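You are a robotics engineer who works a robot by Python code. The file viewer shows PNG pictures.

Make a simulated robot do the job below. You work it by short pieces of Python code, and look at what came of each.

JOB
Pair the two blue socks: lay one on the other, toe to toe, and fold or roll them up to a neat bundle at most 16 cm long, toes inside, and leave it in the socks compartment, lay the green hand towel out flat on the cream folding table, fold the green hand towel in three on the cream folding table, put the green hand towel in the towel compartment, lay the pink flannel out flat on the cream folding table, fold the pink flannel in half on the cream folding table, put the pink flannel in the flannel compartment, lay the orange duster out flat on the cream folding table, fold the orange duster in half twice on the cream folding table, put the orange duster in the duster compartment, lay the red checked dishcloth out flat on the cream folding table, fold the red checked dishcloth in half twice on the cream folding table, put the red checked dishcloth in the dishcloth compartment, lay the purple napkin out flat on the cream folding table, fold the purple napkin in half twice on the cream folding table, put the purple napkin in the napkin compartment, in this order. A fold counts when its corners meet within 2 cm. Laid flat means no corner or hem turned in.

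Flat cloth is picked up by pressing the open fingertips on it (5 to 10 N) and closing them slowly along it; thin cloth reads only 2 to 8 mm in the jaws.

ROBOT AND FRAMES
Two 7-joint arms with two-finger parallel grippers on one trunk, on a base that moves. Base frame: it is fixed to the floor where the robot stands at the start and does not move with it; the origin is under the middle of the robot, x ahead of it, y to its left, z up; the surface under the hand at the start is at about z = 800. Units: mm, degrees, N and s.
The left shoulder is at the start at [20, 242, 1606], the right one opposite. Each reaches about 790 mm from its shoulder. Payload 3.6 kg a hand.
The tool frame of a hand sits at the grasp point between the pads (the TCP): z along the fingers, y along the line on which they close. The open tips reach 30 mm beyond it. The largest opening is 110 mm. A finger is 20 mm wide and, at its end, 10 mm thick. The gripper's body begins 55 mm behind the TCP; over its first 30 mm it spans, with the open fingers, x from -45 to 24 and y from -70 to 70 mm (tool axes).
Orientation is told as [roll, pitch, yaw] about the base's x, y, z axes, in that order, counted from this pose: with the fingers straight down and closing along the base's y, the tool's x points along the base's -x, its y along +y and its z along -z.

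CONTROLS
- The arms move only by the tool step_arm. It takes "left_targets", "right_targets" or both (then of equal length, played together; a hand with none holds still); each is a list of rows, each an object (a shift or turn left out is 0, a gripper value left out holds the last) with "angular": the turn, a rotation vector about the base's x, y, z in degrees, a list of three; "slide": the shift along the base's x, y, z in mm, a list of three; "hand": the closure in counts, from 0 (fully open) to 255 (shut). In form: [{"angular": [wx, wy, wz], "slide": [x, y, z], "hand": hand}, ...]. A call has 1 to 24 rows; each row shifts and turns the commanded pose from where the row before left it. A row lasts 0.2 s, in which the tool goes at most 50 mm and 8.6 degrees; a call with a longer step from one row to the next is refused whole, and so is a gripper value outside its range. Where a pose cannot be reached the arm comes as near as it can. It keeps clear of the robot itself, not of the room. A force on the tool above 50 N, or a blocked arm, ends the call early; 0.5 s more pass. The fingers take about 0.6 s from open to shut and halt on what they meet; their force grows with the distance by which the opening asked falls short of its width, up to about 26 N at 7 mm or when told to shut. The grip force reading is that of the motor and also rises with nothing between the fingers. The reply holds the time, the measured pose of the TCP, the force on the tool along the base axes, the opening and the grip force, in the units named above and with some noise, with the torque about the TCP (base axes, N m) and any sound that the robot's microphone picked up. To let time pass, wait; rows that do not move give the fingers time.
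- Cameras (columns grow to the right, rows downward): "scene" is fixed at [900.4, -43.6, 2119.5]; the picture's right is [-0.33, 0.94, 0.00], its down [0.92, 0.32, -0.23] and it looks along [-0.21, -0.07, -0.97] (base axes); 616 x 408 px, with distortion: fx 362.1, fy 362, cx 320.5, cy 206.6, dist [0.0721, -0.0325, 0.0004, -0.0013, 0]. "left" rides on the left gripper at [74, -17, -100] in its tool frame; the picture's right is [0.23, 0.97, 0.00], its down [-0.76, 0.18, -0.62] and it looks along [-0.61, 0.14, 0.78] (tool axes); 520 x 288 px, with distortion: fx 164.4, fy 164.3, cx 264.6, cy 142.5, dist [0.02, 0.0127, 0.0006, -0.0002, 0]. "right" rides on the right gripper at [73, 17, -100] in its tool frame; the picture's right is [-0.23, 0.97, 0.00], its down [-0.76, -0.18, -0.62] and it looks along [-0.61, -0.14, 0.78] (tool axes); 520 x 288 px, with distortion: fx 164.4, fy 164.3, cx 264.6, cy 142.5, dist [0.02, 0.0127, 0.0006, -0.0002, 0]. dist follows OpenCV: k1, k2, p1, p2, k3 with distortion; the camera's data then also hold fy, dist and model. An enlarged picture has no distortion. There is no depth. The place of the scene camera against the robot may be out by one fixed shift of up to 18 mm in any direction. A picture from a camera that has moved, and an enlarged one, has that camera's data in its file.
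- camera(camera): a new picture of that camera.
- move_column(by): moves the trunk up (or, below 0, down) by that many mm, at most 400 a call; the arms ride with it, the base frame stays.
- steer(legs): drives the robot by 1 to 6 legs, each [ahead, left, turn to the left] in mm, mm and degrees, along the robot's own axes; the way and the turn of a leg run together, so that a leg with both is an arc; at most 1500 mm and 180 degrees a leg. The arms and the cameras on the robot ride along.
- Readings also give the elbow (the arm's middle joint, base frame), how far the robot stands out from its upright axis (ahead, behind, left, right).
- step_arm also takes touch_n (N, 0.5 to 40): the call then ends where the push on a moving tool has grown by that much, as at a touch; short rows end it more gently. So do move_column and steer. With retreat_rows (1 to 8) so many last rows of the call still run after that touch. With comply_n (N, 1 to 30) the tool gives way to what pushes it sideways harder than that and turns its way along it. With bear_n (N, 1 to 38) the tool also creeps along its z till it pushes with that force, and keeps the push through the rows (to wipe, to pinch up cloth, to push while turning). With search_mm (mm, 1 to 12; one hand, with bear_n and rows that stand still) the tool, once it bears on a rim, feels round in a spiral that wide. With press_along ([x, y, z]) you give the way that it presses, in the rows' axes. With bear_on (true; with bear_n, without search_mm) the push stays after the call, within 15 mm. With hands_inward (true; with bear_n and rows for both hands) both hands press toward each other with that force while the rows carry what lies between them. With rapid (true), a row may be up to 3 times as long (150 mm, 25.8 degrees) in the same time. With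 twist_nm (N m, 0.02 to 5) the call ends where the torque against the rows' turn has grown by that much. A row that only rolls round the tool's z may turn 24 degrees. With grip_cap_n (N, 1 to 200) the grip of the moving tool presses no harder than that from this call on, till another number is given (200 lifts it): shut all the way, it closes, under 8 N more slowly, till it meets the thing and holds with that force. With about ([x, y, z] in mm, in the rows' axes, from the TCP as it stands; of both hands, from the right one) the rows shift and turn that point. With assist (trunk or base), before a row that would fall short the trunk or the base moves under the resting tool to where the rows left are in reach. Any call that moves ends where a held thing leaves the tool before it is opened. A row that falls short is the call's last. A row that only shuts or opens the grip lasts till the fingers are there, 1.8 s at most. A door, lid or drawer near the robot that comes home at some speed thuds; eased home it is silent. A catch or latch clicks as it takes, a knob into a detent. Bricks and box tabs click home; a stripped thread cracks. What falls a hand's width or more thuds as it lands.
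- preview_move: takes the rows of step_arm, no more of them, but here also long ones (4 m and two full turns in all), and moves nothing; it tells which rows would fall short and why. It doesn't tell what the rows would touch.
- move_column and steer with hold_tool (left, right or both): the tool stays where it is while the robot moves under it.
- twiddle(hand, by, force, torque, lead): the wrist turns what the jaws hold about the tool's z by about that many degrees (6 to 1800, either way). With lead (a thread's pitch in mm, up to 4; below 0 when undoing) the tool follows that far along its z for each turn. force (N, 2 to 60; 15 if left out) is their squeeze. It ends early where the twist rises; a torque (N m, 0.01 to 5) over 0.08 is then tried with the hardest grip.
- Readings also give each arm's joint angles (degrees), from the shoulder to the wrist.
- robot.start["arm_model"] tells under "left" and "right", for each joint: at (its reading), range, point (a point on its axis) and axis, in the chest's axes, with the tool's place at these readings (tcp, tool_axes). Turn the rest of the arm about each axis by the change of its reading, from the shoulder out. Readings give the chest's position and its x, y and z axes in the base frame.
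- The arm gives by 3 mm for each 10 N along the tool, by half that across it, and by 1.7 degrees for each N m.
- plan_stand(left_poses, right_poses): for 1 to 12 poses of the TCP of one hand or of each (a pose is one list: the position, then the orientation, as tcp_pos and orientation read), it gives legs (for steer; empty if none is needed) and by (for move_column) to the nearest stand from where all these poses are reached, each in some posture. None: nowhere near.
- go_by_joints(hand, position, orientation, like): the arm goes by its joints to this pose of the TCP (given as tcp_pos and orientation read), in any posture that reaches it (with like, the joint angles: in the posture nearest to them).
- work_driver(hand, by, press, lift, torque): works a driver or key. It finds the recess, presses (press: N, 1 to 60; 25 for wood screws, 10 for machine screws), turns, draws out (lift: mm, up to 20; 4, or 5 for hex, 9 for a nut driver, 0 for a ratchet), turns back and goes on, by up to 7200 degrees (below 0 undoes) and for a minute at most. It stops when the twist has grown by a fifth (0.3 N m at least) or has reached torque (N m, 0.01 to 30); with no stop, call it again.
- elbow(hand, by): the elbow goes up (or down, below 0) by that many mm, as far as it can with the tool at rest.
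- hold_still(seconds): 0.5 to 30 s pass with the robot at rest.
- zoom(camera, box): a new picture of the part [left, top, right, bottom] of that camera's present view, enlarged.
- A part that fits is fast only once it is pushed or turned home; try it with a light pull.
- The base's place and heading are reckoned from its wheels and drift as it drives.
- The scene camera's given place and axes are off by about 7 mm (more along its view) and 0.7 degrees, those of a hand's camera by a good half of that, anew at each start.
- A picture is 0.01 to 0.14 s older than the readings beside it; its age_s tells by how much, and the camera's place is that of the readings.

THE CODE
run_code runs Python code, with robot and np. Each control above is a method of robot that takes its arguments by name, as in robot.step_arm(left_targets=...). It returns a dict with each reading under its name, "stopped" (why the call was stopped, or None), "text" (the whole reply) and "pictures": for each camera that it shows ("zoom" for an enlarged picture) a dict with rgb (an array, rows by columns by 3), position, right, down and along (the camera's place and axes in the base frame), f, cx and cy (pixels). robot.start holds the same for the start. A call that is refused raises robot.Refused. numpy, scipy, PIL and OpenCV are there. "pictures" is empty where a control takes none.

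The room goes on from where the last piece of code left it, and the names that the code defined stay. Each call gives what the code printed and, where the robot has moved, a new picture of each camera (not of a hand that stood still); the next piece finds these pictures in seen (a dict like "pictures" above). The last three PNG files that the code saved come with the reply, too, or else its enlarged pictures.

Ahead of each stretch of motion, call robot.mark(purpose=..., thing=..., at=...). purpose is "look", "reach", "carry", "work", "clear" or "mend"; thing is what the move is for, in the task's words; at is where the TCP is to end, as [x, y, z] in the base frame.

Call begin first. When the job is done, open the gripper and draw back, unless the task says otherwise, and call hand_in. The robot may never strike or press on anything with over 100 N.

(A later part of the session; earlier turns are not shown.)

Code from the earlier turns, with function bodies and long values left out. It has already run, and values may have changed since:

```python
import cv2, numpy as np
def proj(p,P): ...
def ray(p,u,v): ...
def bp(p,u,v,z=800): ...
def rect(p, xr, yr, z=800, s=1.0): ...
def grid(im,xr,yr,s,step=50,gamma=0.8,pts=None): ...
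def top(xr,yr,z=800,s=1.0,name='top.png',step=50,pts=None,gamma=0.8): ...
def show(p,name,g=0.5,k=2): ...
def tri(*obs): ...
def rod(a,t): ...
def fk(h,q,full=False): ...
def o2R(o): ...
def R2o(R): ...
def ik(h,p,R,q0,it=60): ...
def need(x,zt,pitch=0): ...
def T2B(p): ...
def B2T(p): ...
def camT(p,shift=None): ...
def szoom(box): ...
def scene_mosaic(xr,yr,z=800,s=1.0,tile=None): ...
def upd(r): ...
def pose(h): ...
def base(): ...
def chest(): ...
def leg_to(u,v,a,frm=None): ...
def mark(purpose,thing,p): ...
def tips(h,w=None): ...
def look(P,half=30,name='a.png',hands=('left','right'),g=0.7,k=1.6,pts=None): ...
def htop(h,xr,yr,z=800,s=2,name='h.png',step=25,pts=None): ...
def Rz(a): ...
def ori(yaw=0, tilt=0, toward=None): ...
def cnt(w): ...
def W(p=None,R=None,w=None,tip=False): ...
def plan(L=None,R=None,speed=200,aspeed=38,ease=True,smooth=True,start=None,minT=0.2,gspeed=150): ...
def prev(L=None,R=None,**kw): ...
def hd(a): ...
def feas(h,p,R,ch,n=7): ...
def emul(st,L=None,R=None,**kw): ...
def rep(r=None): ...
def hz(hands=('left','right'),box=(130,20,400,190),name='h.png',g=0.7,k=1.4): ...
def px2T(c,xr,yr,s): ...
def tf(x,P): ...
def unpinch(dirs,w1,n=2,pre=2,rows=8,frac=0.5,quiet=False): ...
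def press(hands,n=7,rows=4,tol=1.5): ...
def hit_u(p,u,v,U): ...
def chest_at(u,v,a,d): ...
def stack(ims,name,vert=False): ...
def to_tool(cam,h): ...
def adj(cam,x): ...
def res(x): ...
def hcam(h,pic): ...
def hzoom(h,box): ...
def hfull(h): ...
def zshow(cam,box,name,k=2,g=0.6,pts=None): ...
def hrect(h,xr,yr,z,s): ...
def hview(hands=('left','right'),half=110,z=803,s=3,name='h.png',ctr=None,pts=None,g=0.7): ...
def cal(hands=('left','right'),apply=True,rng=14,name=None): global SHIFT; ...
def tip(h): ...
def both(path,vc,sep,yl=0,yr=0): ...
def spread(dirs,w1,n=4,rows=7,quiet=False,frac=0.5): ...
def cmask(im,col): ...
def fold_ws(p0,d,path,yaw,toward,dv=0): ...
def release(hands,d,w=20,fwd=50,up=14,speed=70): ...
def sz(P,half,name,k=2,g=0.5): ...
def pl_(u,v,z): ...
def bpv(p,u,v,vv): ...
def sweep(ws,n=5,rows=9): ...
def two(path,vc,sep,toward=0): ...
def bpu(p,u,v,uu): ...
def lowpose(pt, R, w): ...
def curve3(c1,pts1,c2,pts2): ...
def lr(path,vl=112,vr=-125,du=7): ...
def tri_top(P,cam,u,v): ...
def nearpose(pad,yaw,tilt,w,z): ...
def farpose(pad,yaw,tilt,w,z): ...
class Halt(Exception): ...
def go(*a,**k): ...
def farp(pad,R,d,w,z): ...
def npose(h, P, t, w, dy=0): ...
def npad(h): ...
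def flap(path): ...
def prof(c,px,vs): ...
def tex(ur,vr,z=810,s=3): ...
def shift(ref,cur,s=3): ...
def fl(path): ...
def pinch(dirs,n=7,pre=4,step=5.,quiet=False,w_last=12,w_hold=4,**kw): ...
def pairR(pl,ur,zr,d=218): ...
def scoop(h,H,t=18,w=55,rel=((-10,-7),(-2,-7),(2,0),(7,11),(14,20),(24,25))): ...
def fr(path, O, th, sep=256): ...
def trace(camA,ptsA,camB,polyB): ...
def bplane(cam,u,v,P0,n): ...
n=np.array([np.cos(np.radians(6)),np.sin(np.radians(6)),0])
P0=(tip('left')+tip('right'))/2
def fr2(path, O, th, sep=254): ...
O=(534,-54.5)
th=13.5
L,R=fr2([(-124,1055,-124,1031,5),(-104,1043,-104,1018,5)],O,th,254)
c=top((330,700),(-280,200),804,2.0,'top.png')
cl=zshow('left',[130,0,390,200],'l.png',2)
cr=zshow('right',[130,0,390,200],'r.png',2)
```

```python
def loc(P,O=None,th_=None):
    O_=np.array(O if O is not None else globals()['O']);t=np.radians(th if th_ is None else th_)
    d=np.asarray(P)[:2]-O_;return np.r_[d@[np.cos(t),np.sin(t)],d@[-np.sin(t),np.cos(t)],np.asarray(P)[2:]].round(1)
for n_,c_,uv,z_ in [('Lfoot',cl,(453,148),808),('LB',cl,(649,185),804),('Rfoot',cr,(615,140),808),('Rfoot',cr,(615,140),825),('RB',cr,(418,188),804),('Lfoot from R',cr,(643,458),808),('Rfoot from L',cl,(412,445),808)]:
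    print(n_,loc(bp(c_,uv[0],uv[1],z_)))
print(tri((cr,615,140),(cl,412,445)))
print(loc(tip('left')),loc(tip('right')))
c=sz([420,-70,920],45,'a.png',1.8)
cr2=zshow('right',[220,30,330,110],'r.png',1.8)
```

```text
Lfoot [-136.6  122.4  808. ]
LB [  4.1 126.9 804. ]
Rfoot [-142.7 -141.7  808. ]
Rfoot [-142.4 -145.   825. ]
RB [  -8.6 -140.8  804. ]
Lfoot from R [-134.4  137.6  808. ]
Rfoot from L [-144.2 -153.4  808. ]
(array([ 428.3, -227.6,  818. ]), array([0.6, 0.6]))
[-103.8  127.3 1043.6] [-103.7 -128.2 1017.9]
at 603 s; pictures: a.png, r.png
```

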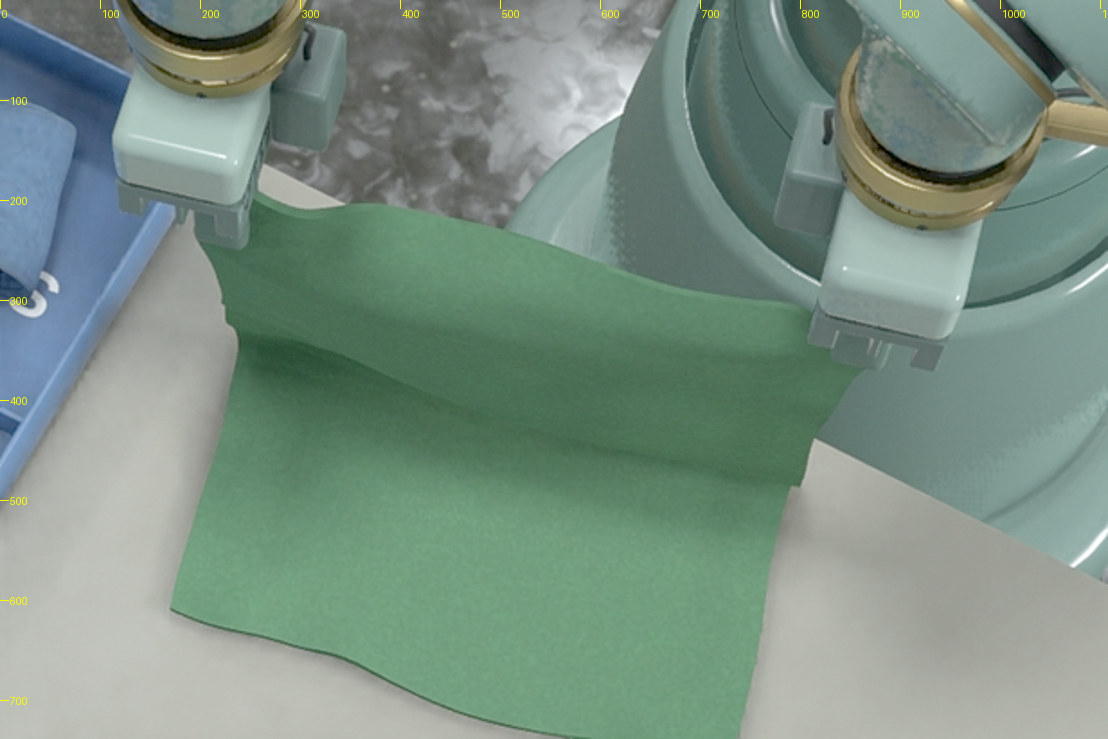

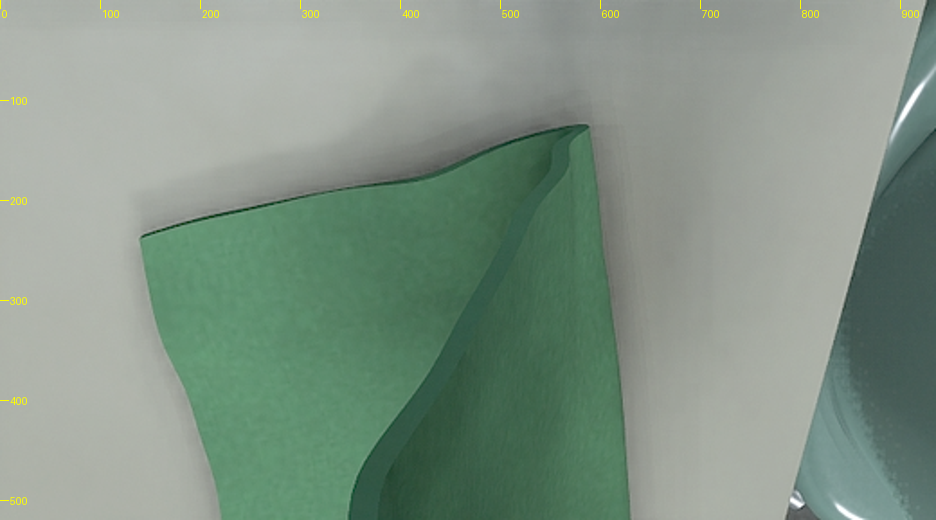

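```python
L,R=fr2([(-80,1025,-90,1002,6),(-40,984,-52,961,8),(0,941,-12,918,10),(38,900,24,879,11),(72,862,52,848,11),(90,845,62,838,11)],(534,-56),13,254)
print(prev(L,R))
mark('work','green hand towel',[608,-40,842])
go(L,R,speed=[110,130,130,120,90,60])
c=top((330,700),(-280,200),808,2.0,'top.png')
cl=zshow('left',[0,0,520,288],'l.png',2)
cr=zshow('right',[0,0,520,288],'r.png',2)
```

```text
(8, 'every row is in reach')
L [586.3  86.9 873.4] [ 11.1  -0.1 -77.1] w 2.1 gf 20.3 F [-0.   0.1 -0.7] elb [ 369.  266. 1181.] q [  90   13 -113   65  103  -71    0]
R [ 615.6 -165.5  867.9] [-10.9   0.1 103. ] w 3.3 gf 19.8 F [ 0.  -0.2 -0.1] elb [ 348. -333. 1132.] q [ 79  19 -91  58  95 -77 -39]
t 606.2 base [ -0.1 -15.5   0.2] chest [  42.3  -18.2 1230.5] bow 6.4 [-343.0, 420.0]
at 606 s; pictures: scene, right, left, top.png, l.png, r.png
```

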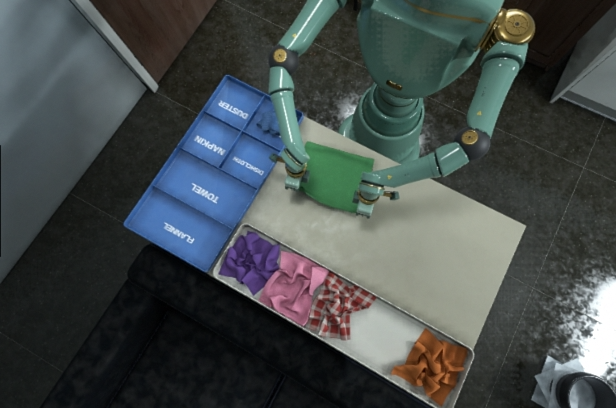

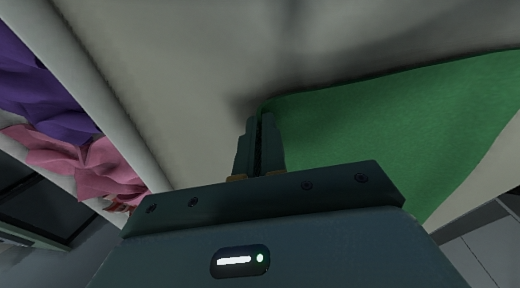

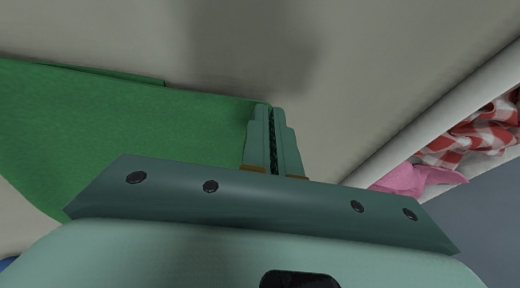

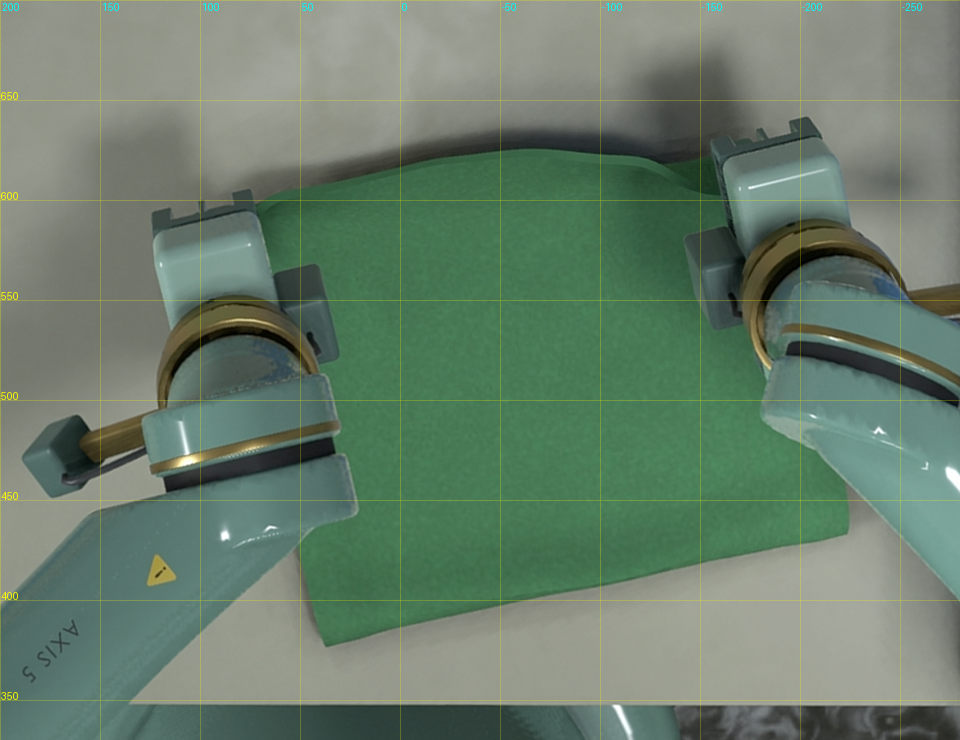

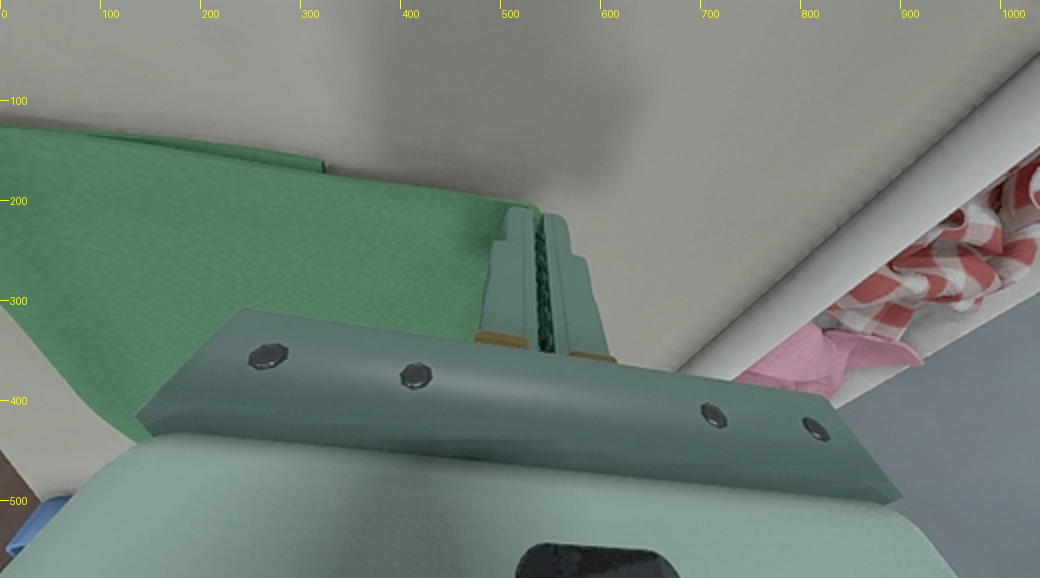

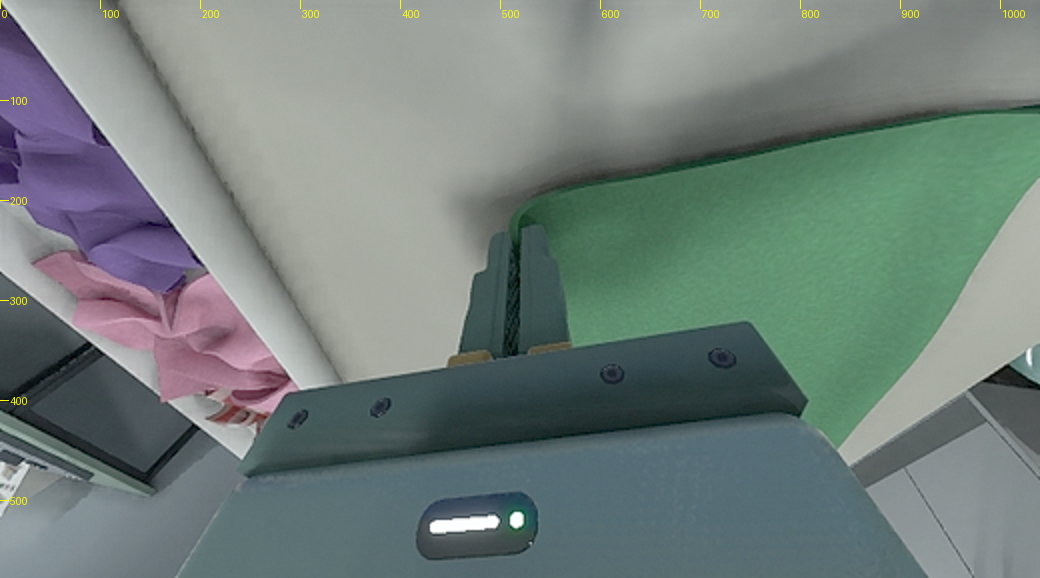

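```python
print(loc(bp(cl,324,160,804.5)),loc(tip('left')),loc(tip('right')))
L,R=fr2([(100,834,68,832,11),(107,830,72,829,11)],(533.3,-52.5),13,254)
go(L,R,speed=40)
c=top((330,700),(-280,200),808,2.0,'top.png')
cl=zshow('left',[0,0,300,170],'l.png',2)
cr=zshow('right',[220,0,520,170],'r.png',2)
```

```text
[  5.1 129.2 804.5] [ 89.7 125.2 844. ] [  59.1 -127.1  838.4]
L [603.4  93.7 860.4] [ 11.   -0.1 -76.6] w 2.1 gf 21.0 F [-0.1 -2.1  0.1] elb [ 368.  252. 1164.] q [  87   11 -112   56  104  -71   -6]
R [ 627.4 -160.3  858.4] [-10.9   0.  103. ] w 3.3 gf 19.9 F [0.1 0.6 0. ] elb [ 352. -310. 1126.] q [ 78  15 -90  50  96 -76 -43]
t 607.6 base [ -0.1 -15.5   0.2] chest [  42.3  -18.4 1230.5] bow 6.4 [-343.0, 420.0]
at 608 s; pictures: scene, right, left, top.png, l.png, r.png
```

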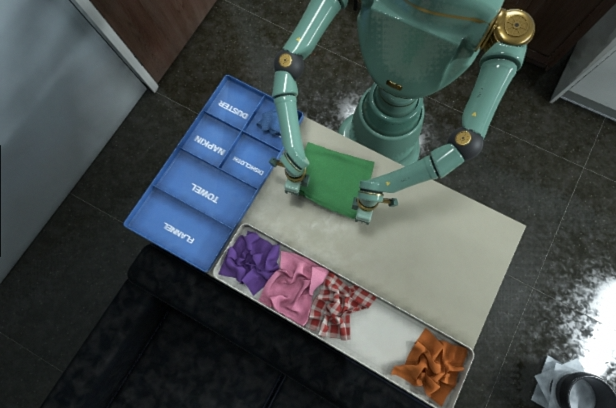

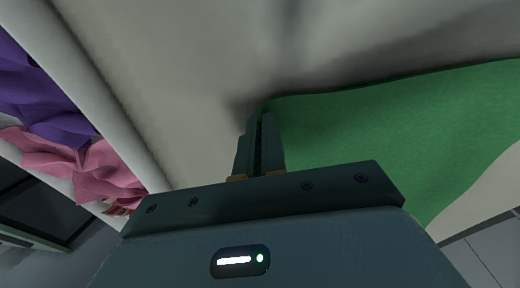

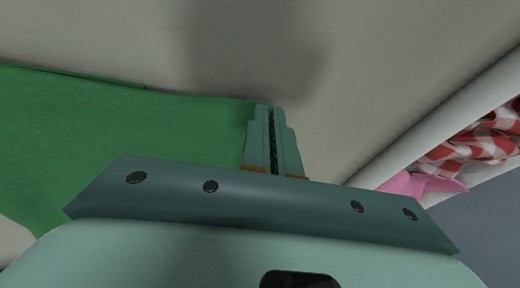

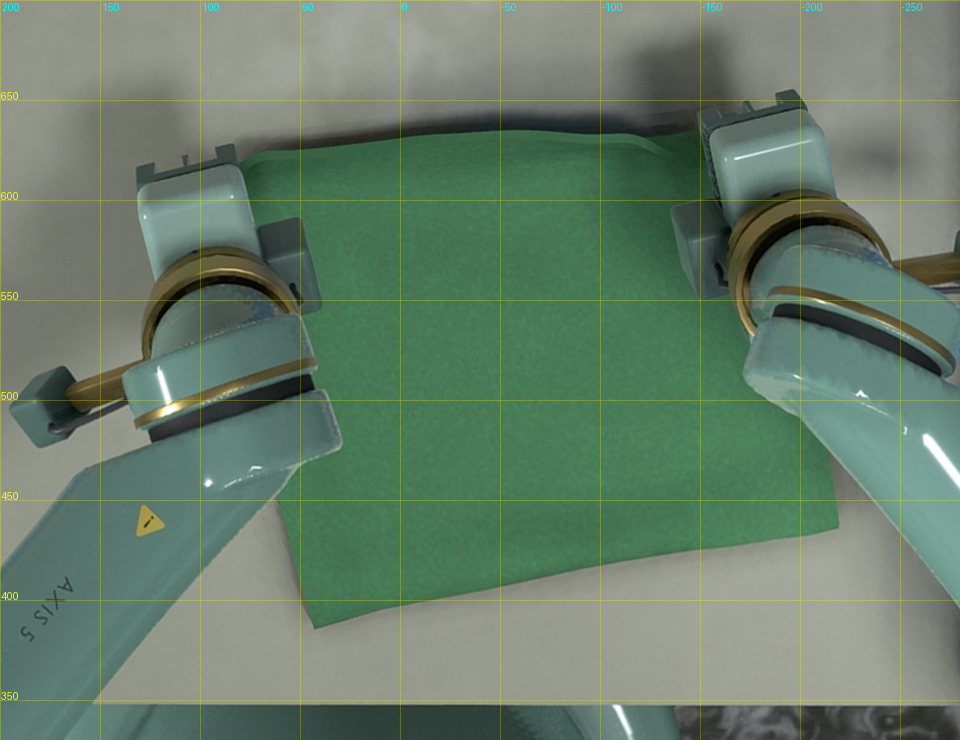

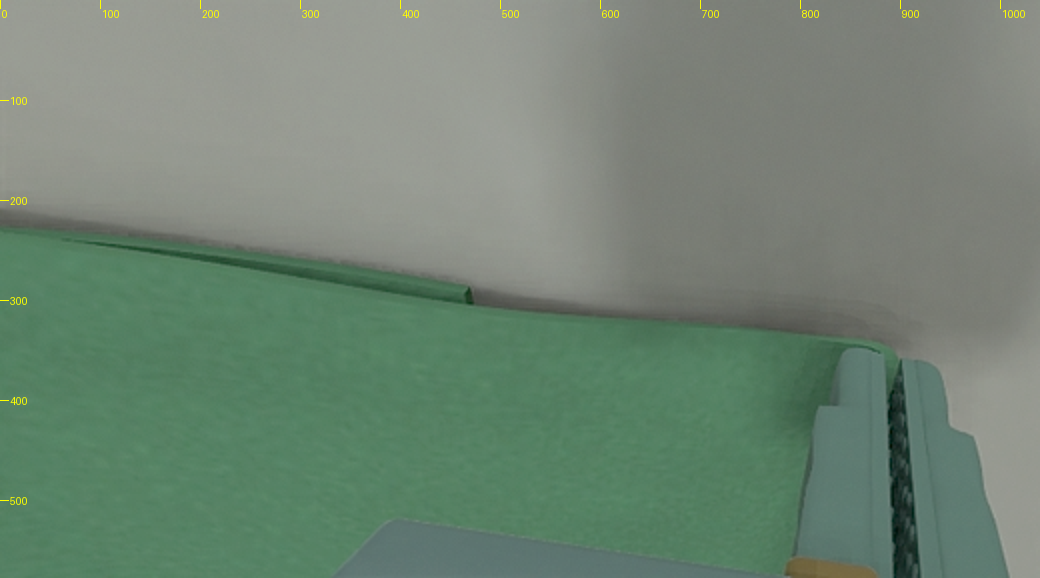

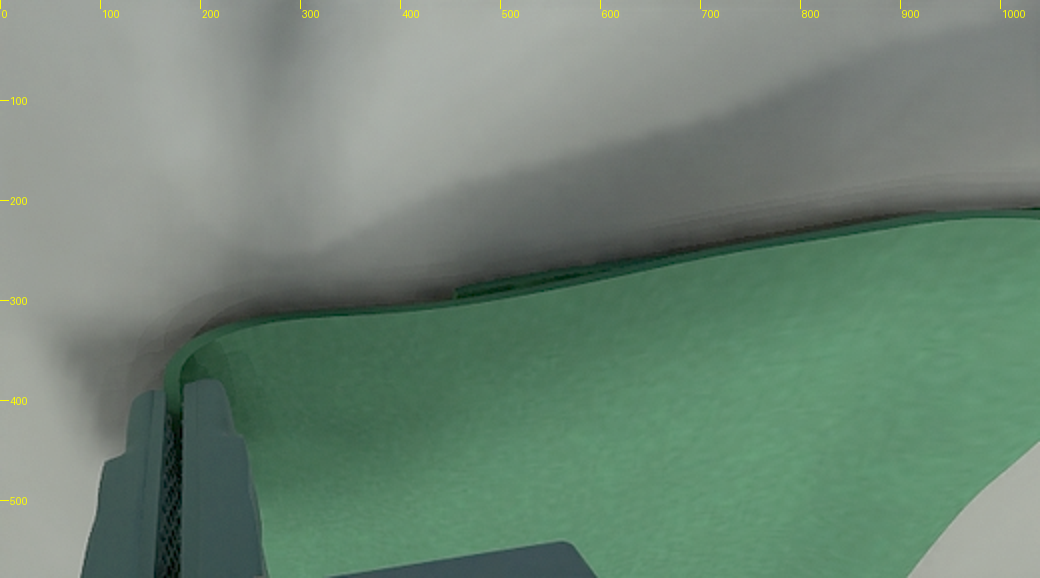

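```python
print('BL',loc(bp(cl,469,288,804.5)),'BR',loc(bp(cr,455,290,804.5)))
print('tips',loc(tip('left')),loc(tip('right')))
print('crease',loc([386,43,808]),loc([436,-219,808]),loc([417,-100,808]))
```

```text
BL [ 12.8 131.  804.5] BR [   1.  -141.   804.5]
tips [107.8 127.9 831. ] [  71.8 -124.7  828.9]
crease [-121.1  129.4  808. ] [-133.7 -137.1  808. ] [-124.4  -16.9  808. ]
at 608 s; pictures: none, as the robot has not moved
```

```python
L,R=fr2([(122,829,87,828,14)],(533.3,-52.5),13,254)
print(prev(L,R))
go(L,R,speed=35)
c=top((330,700),(-280,200),808,2.0,'top.png')
cl=zshow('left',[0,0,300,170],'l.png',2)
cr=zshow('right',[220,0,520,170],'r.png',2)
```

```text
(1, 'every row is in reach')
L [618.4  97.4 858.6] [ 13.9   0.3 -77.1] w 2.1 gf 21.0 F [-1.   0.4  0.5] elb [ 367.  249. 1161.] q [  86   10 -112   53  101  -69   -8]
R [ 640.1 -159.   858.6] [-14.    0.1 103. ] w 3.3 gf 19.8 F [ 0.1  0.5 -0.4] elb [ 352. -307. 1126.] q [ 77  14 -90  48  93 -72 -45]
t 608.7 base [ -0.1 -15.5   0.2] chest [  42.3  -18.3 1230.5] bow 6.4 [-343.0, 420.0]
at 609 s; pictures: scene, right, left, top.png, l.png, r.png
```

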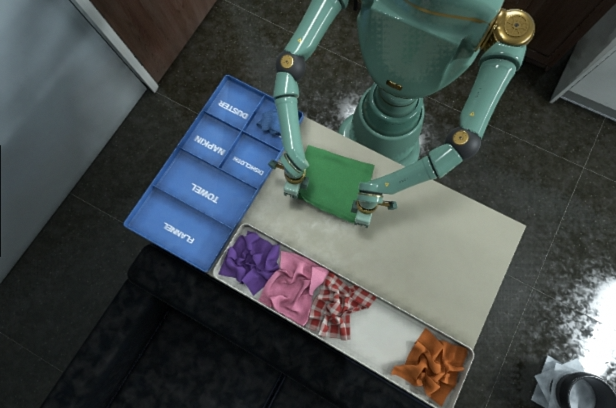

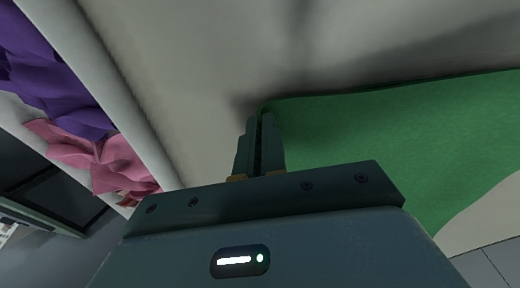

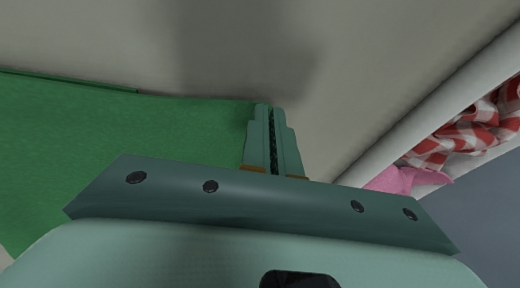

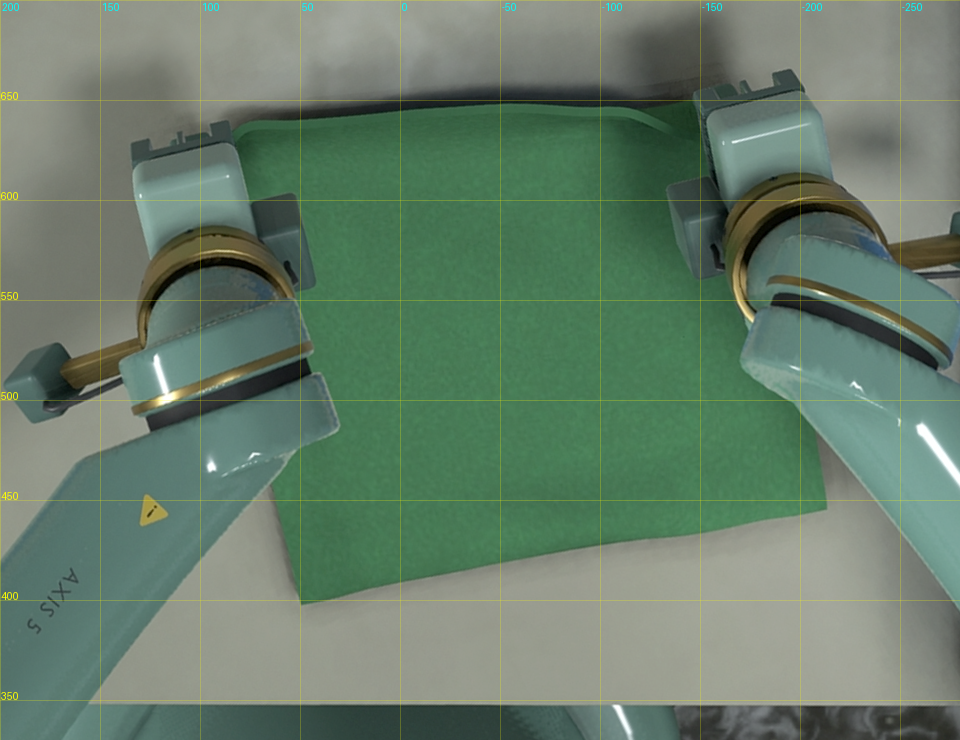

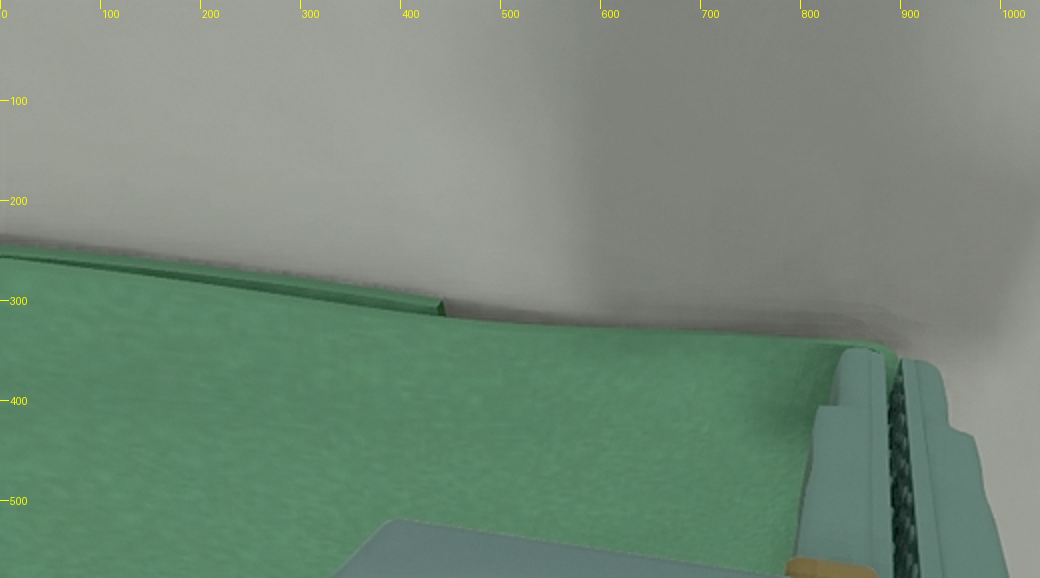

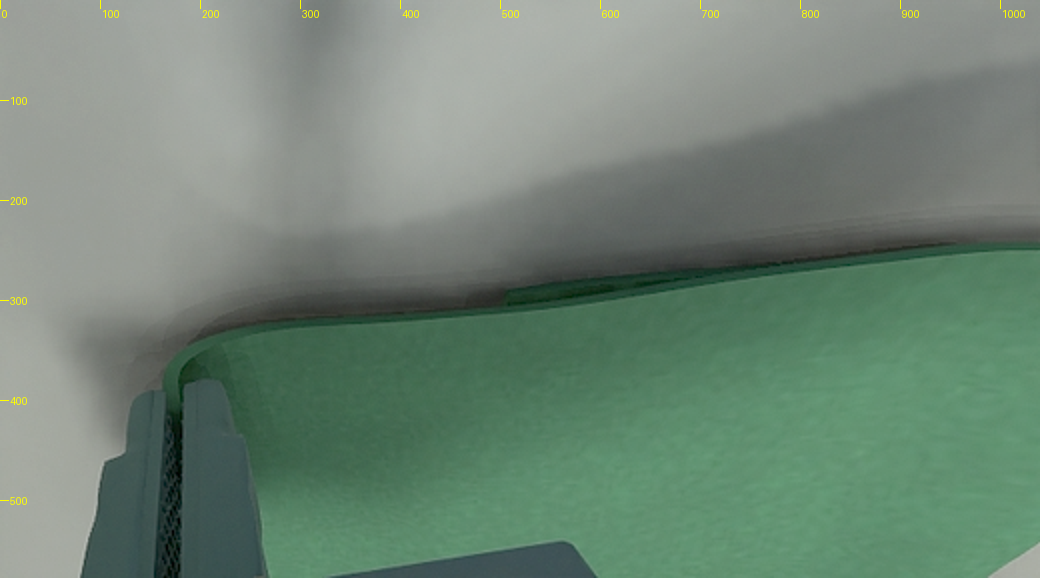

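```python
BL=loc(bp(cl,442,301,804.5));BR=loc(bp(cr,505,291,804.5));print(BL,BR)
print('tips',loc(tip('left')),loc(tip('right')))
print('crease',loc([398,49,808]),loc([445,-213,808]),loc([427,-100,808]))
```

```text
[ 26.7 131.3 804.5] [   7.  -140.9  804.5]
tips [124.7 128.1 829.5] [  86.  -126.5  829.5]
crease [-108.1  132.4  808. ] [-123.5 -133.3  808. ] [-114.7  -19.3  808. ]
at 609 s; pictures: none, as the robot has not moved
```

```python
CL,CR=19,3
PL=[(69,858),(37,889),(10,907),(-19,894),(-47,866),(-69,844),(-86,838)]
PR=[(58,849),(31,875),(9,889),(-15,879),(-38,857),(-56,841),(-70,837)]
TT=[13,11,12,16,22,27,31]
L,R=fr2([(CL+a[0],a[1],CR+b[0],b[1],t) for a,b,t in zip(PL,PR,TT)],(533.3,-52.5),12.5,254)
print(prev(L,R))
go(L,R,speed=[80,100,90,90,90,80,50])
c=top((330,700),(-280,200),810,2.0,'top.png')
cl=zshow('left',[150,0,520,220],'l.png',2)
cr=zshow('right',[0,0,370,220],'r.png',2)
```

```text
(8, 'every row is in reach')
L [425.8  53.3 863.5] [ 31.1   0.  -77.6] w 2.1 gf 21.0 F [ 0.4  1.  -0.3] elb [ 370.  266. 1196.] q [  94   12 -128  112   69  -88   67]
R [ 478.9 -194.2  862.2] [-31.    0.1 102.9] w 3.3 gf 19.3 F [ 0.7  0.  -0.1] elb [ 270. -469. 1119.] q [ 70  47 -97 113  52 -71   0]
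t 612.7 base [ -0.1 -15.5   0.2] chest [  41.6  -17.7 1228.8] bow 6.5 [-343.0, 420.0]
at 613 s; pictures: scene, right, left, top.png, l.png, r.png
```

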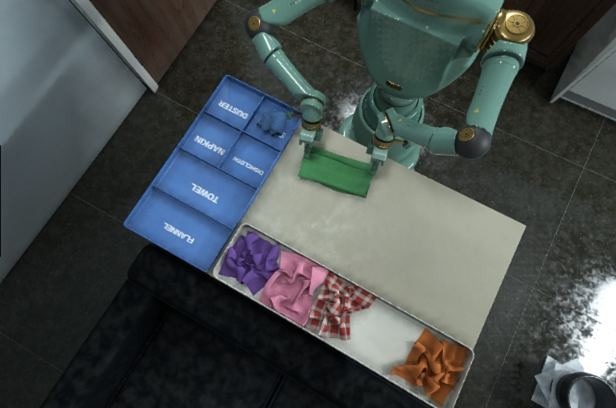

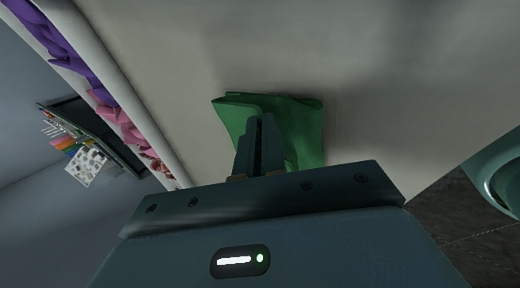

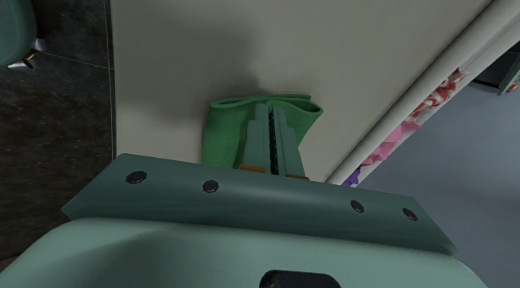

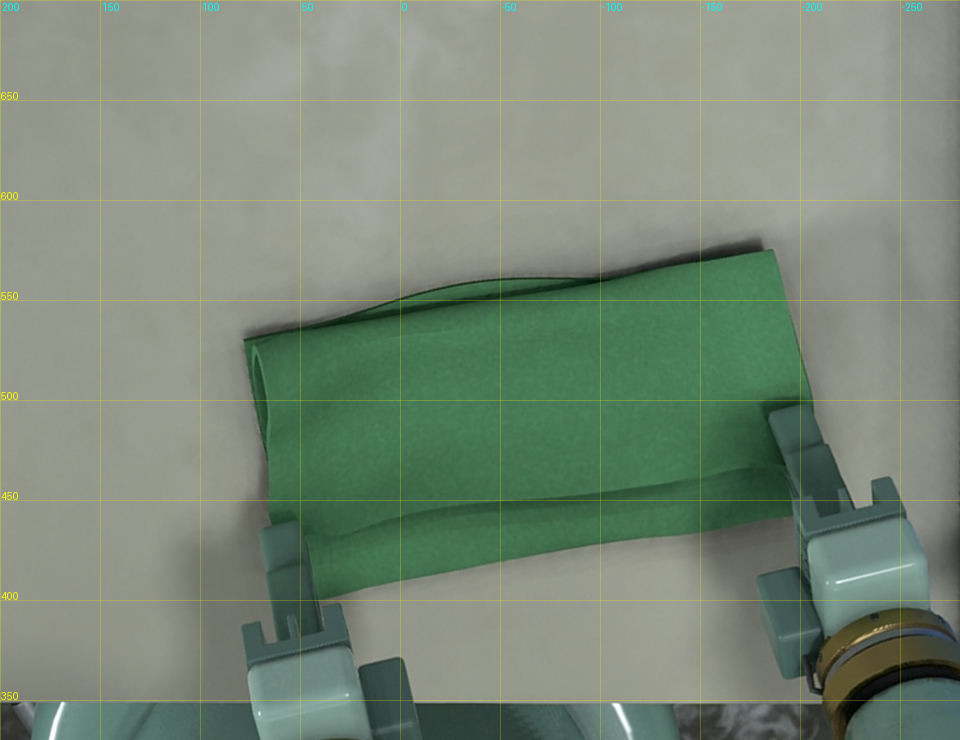

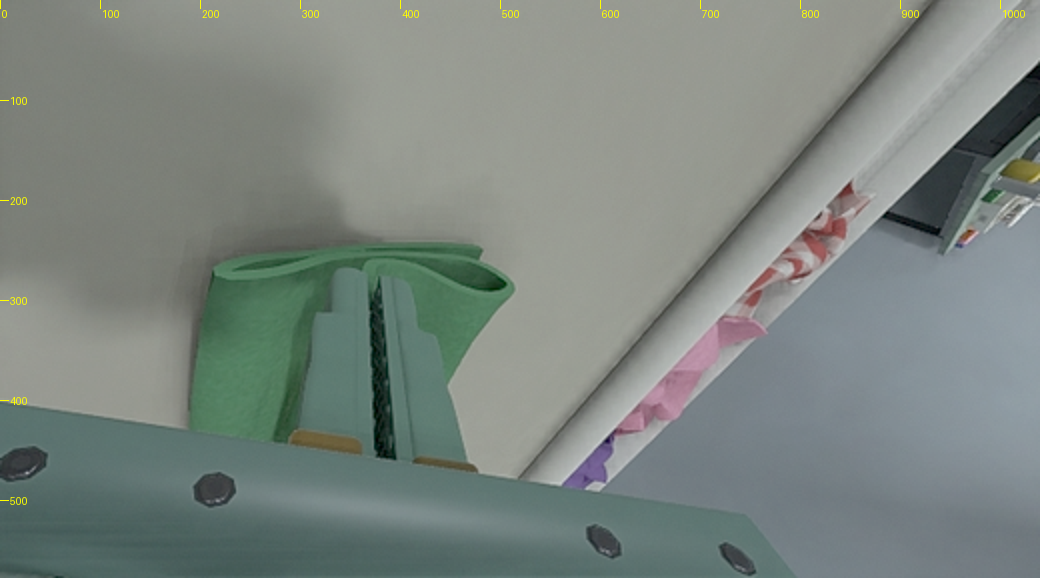

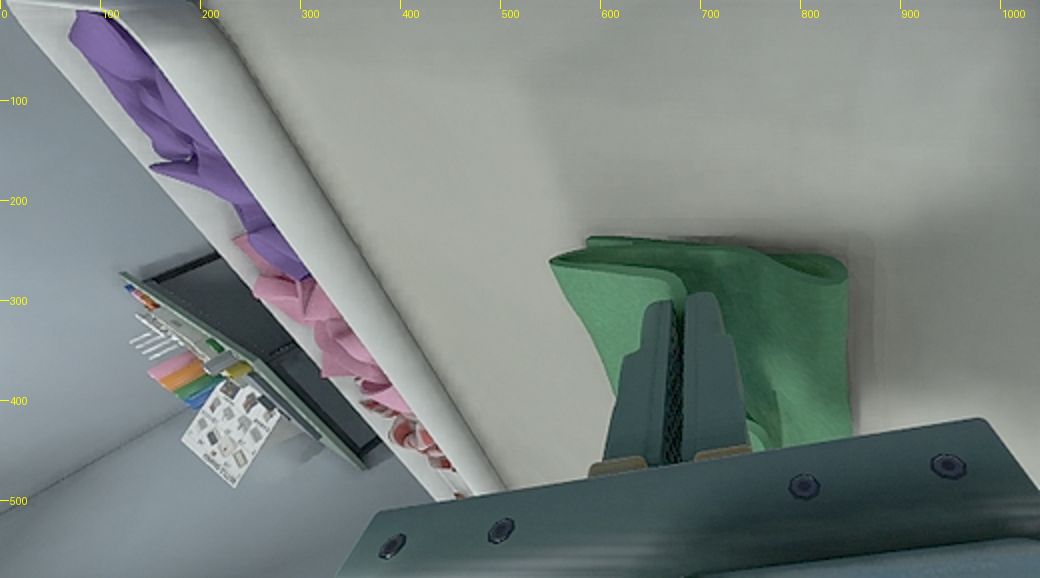

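```python
L,R=fr2([(-80,834,-77,834,33),(-88,829,-82,830,33)],(533.3,-52),12.5,254)
go(L,R,speed=35)
c=top((350,650),(-250,130),812,2.5,'top.png')
cl=zshow('left',[190,60,370,160],'l.png',2)
cr=zshow('right',[160,60,340,160],'r.png',2)
```

```text
L [404.5  48.3 854.7] [ 32.6   0.2 -77.1] w 2.1 gf 21.0 F [ 0.2  0.  -0.4] elb [ 370.  250. 1185.] q [  92    9 -129  114   69  -94   75]
R [ 465.2 -197.8  853.8] [-33.1  -0.2 102.5] w 3.2 gf 19.7 F [ 0.6 -0.4  0.6] elb [ 261. -473. 1109.] q [ 67  48 -97 115  45 -71   3]
t 614.1 base [ -0.1 -15.5   0.2] chest [  41.3  -17.9 1228.9] bow 6.5 [-343.0, 420.0]
at 614 s; pictures: scene, right, left, top.png, l.png, r.png
```

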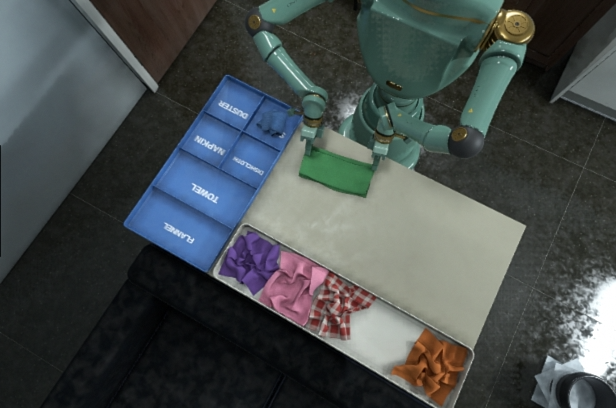

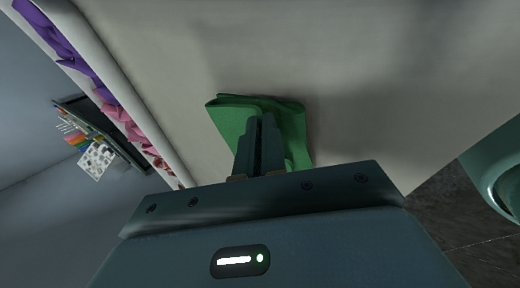

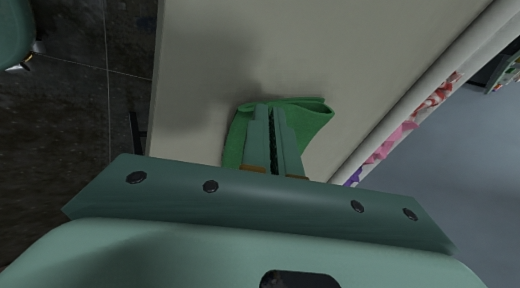

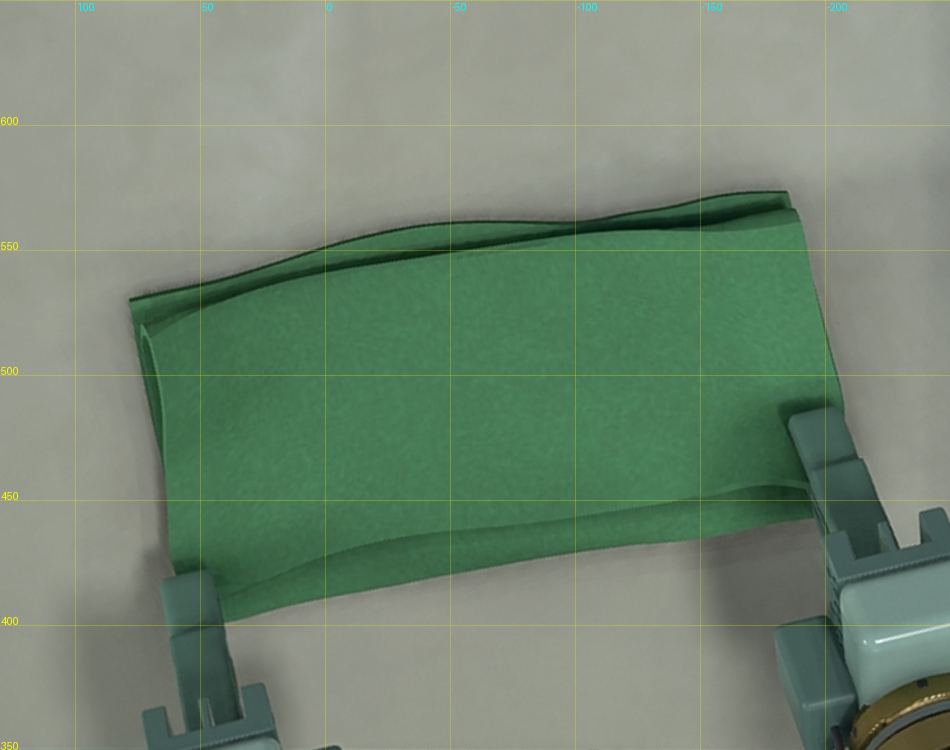

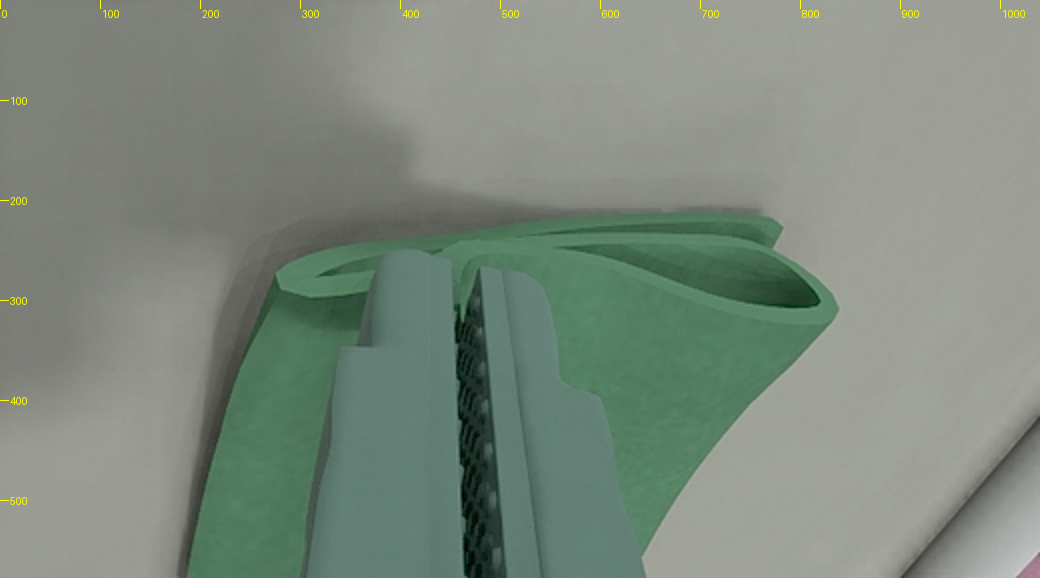

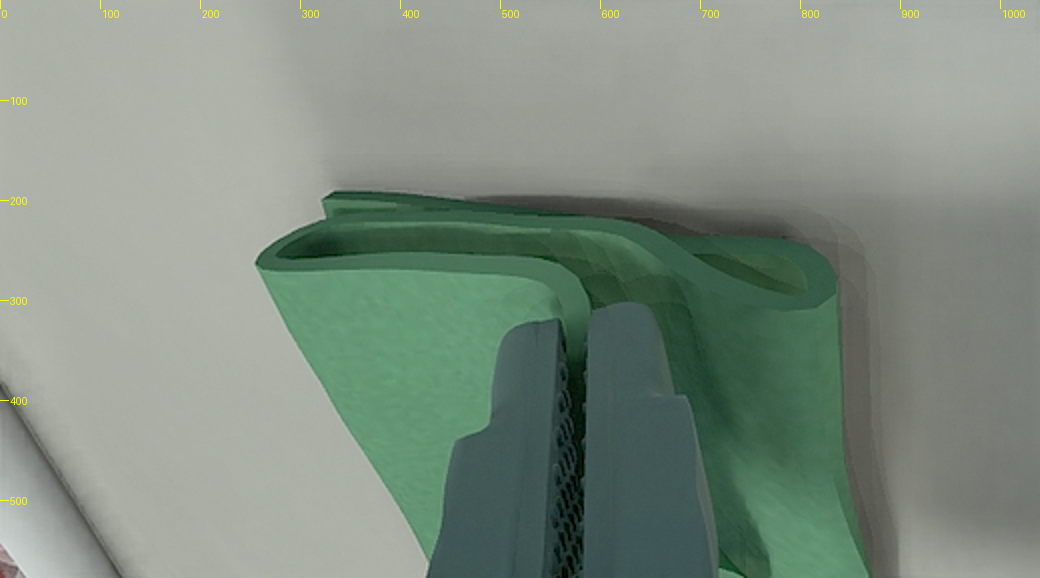

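```python
e=np.array([np.cos(np.radians(12.5)),np.sin(np.radians(12.5)),0]);ez=np.array([0,0,1.])
def relp(h,rows):
    p=tip(h);R_=pose(h)[1]
    return [W(p+e*a+ez*b,R_,w,tip=True) for a,b,w in rows]
mark('clear','green hand towel',tip('left')-e*30+ez*40)
L=relp('left',[(1,3,12),(-8,9,18),(-22,18,22),(-30,36,40)])
R=relp('right',[(1,3,12),(-12,12,18),(-32,24,22),(-42,40,40)])
go(L,R,speed=[20,40,60,70])
c=top((350,650),(-250,130),812,2.5,'top.png')
cl=zshow('left',[190,60,400,180],'l.png',2)
cr=zshow('right',[130,60,340,180],'r.png',2)
```

```text
L [375.1  44.1 888.2] [ 33.    0.1 -77.3] w 40.7 gf 0.1 F [ 0.2  0.3 -0.8] elb [ 371.  243. 1207.] q [  96    7 -128  122   75 -101   82]
R [ 424.4 -207.6  895. ] [-33.1  -0.2 102. ] w 40.1 gf 0.1 F [ 0.7 -0.1  0. ] elb [ 239. -496. 1129.] q [ 69  55 -97 128  48 -78   8]
t 616.1 base [ -0.1 -15.5   0.2] chest [  40.6  -17.9 1227.9] bow 6.5 [-343.0, 420.0]
at 616 s; pictures: scene, right, left, top.png, l.png, r.png
```

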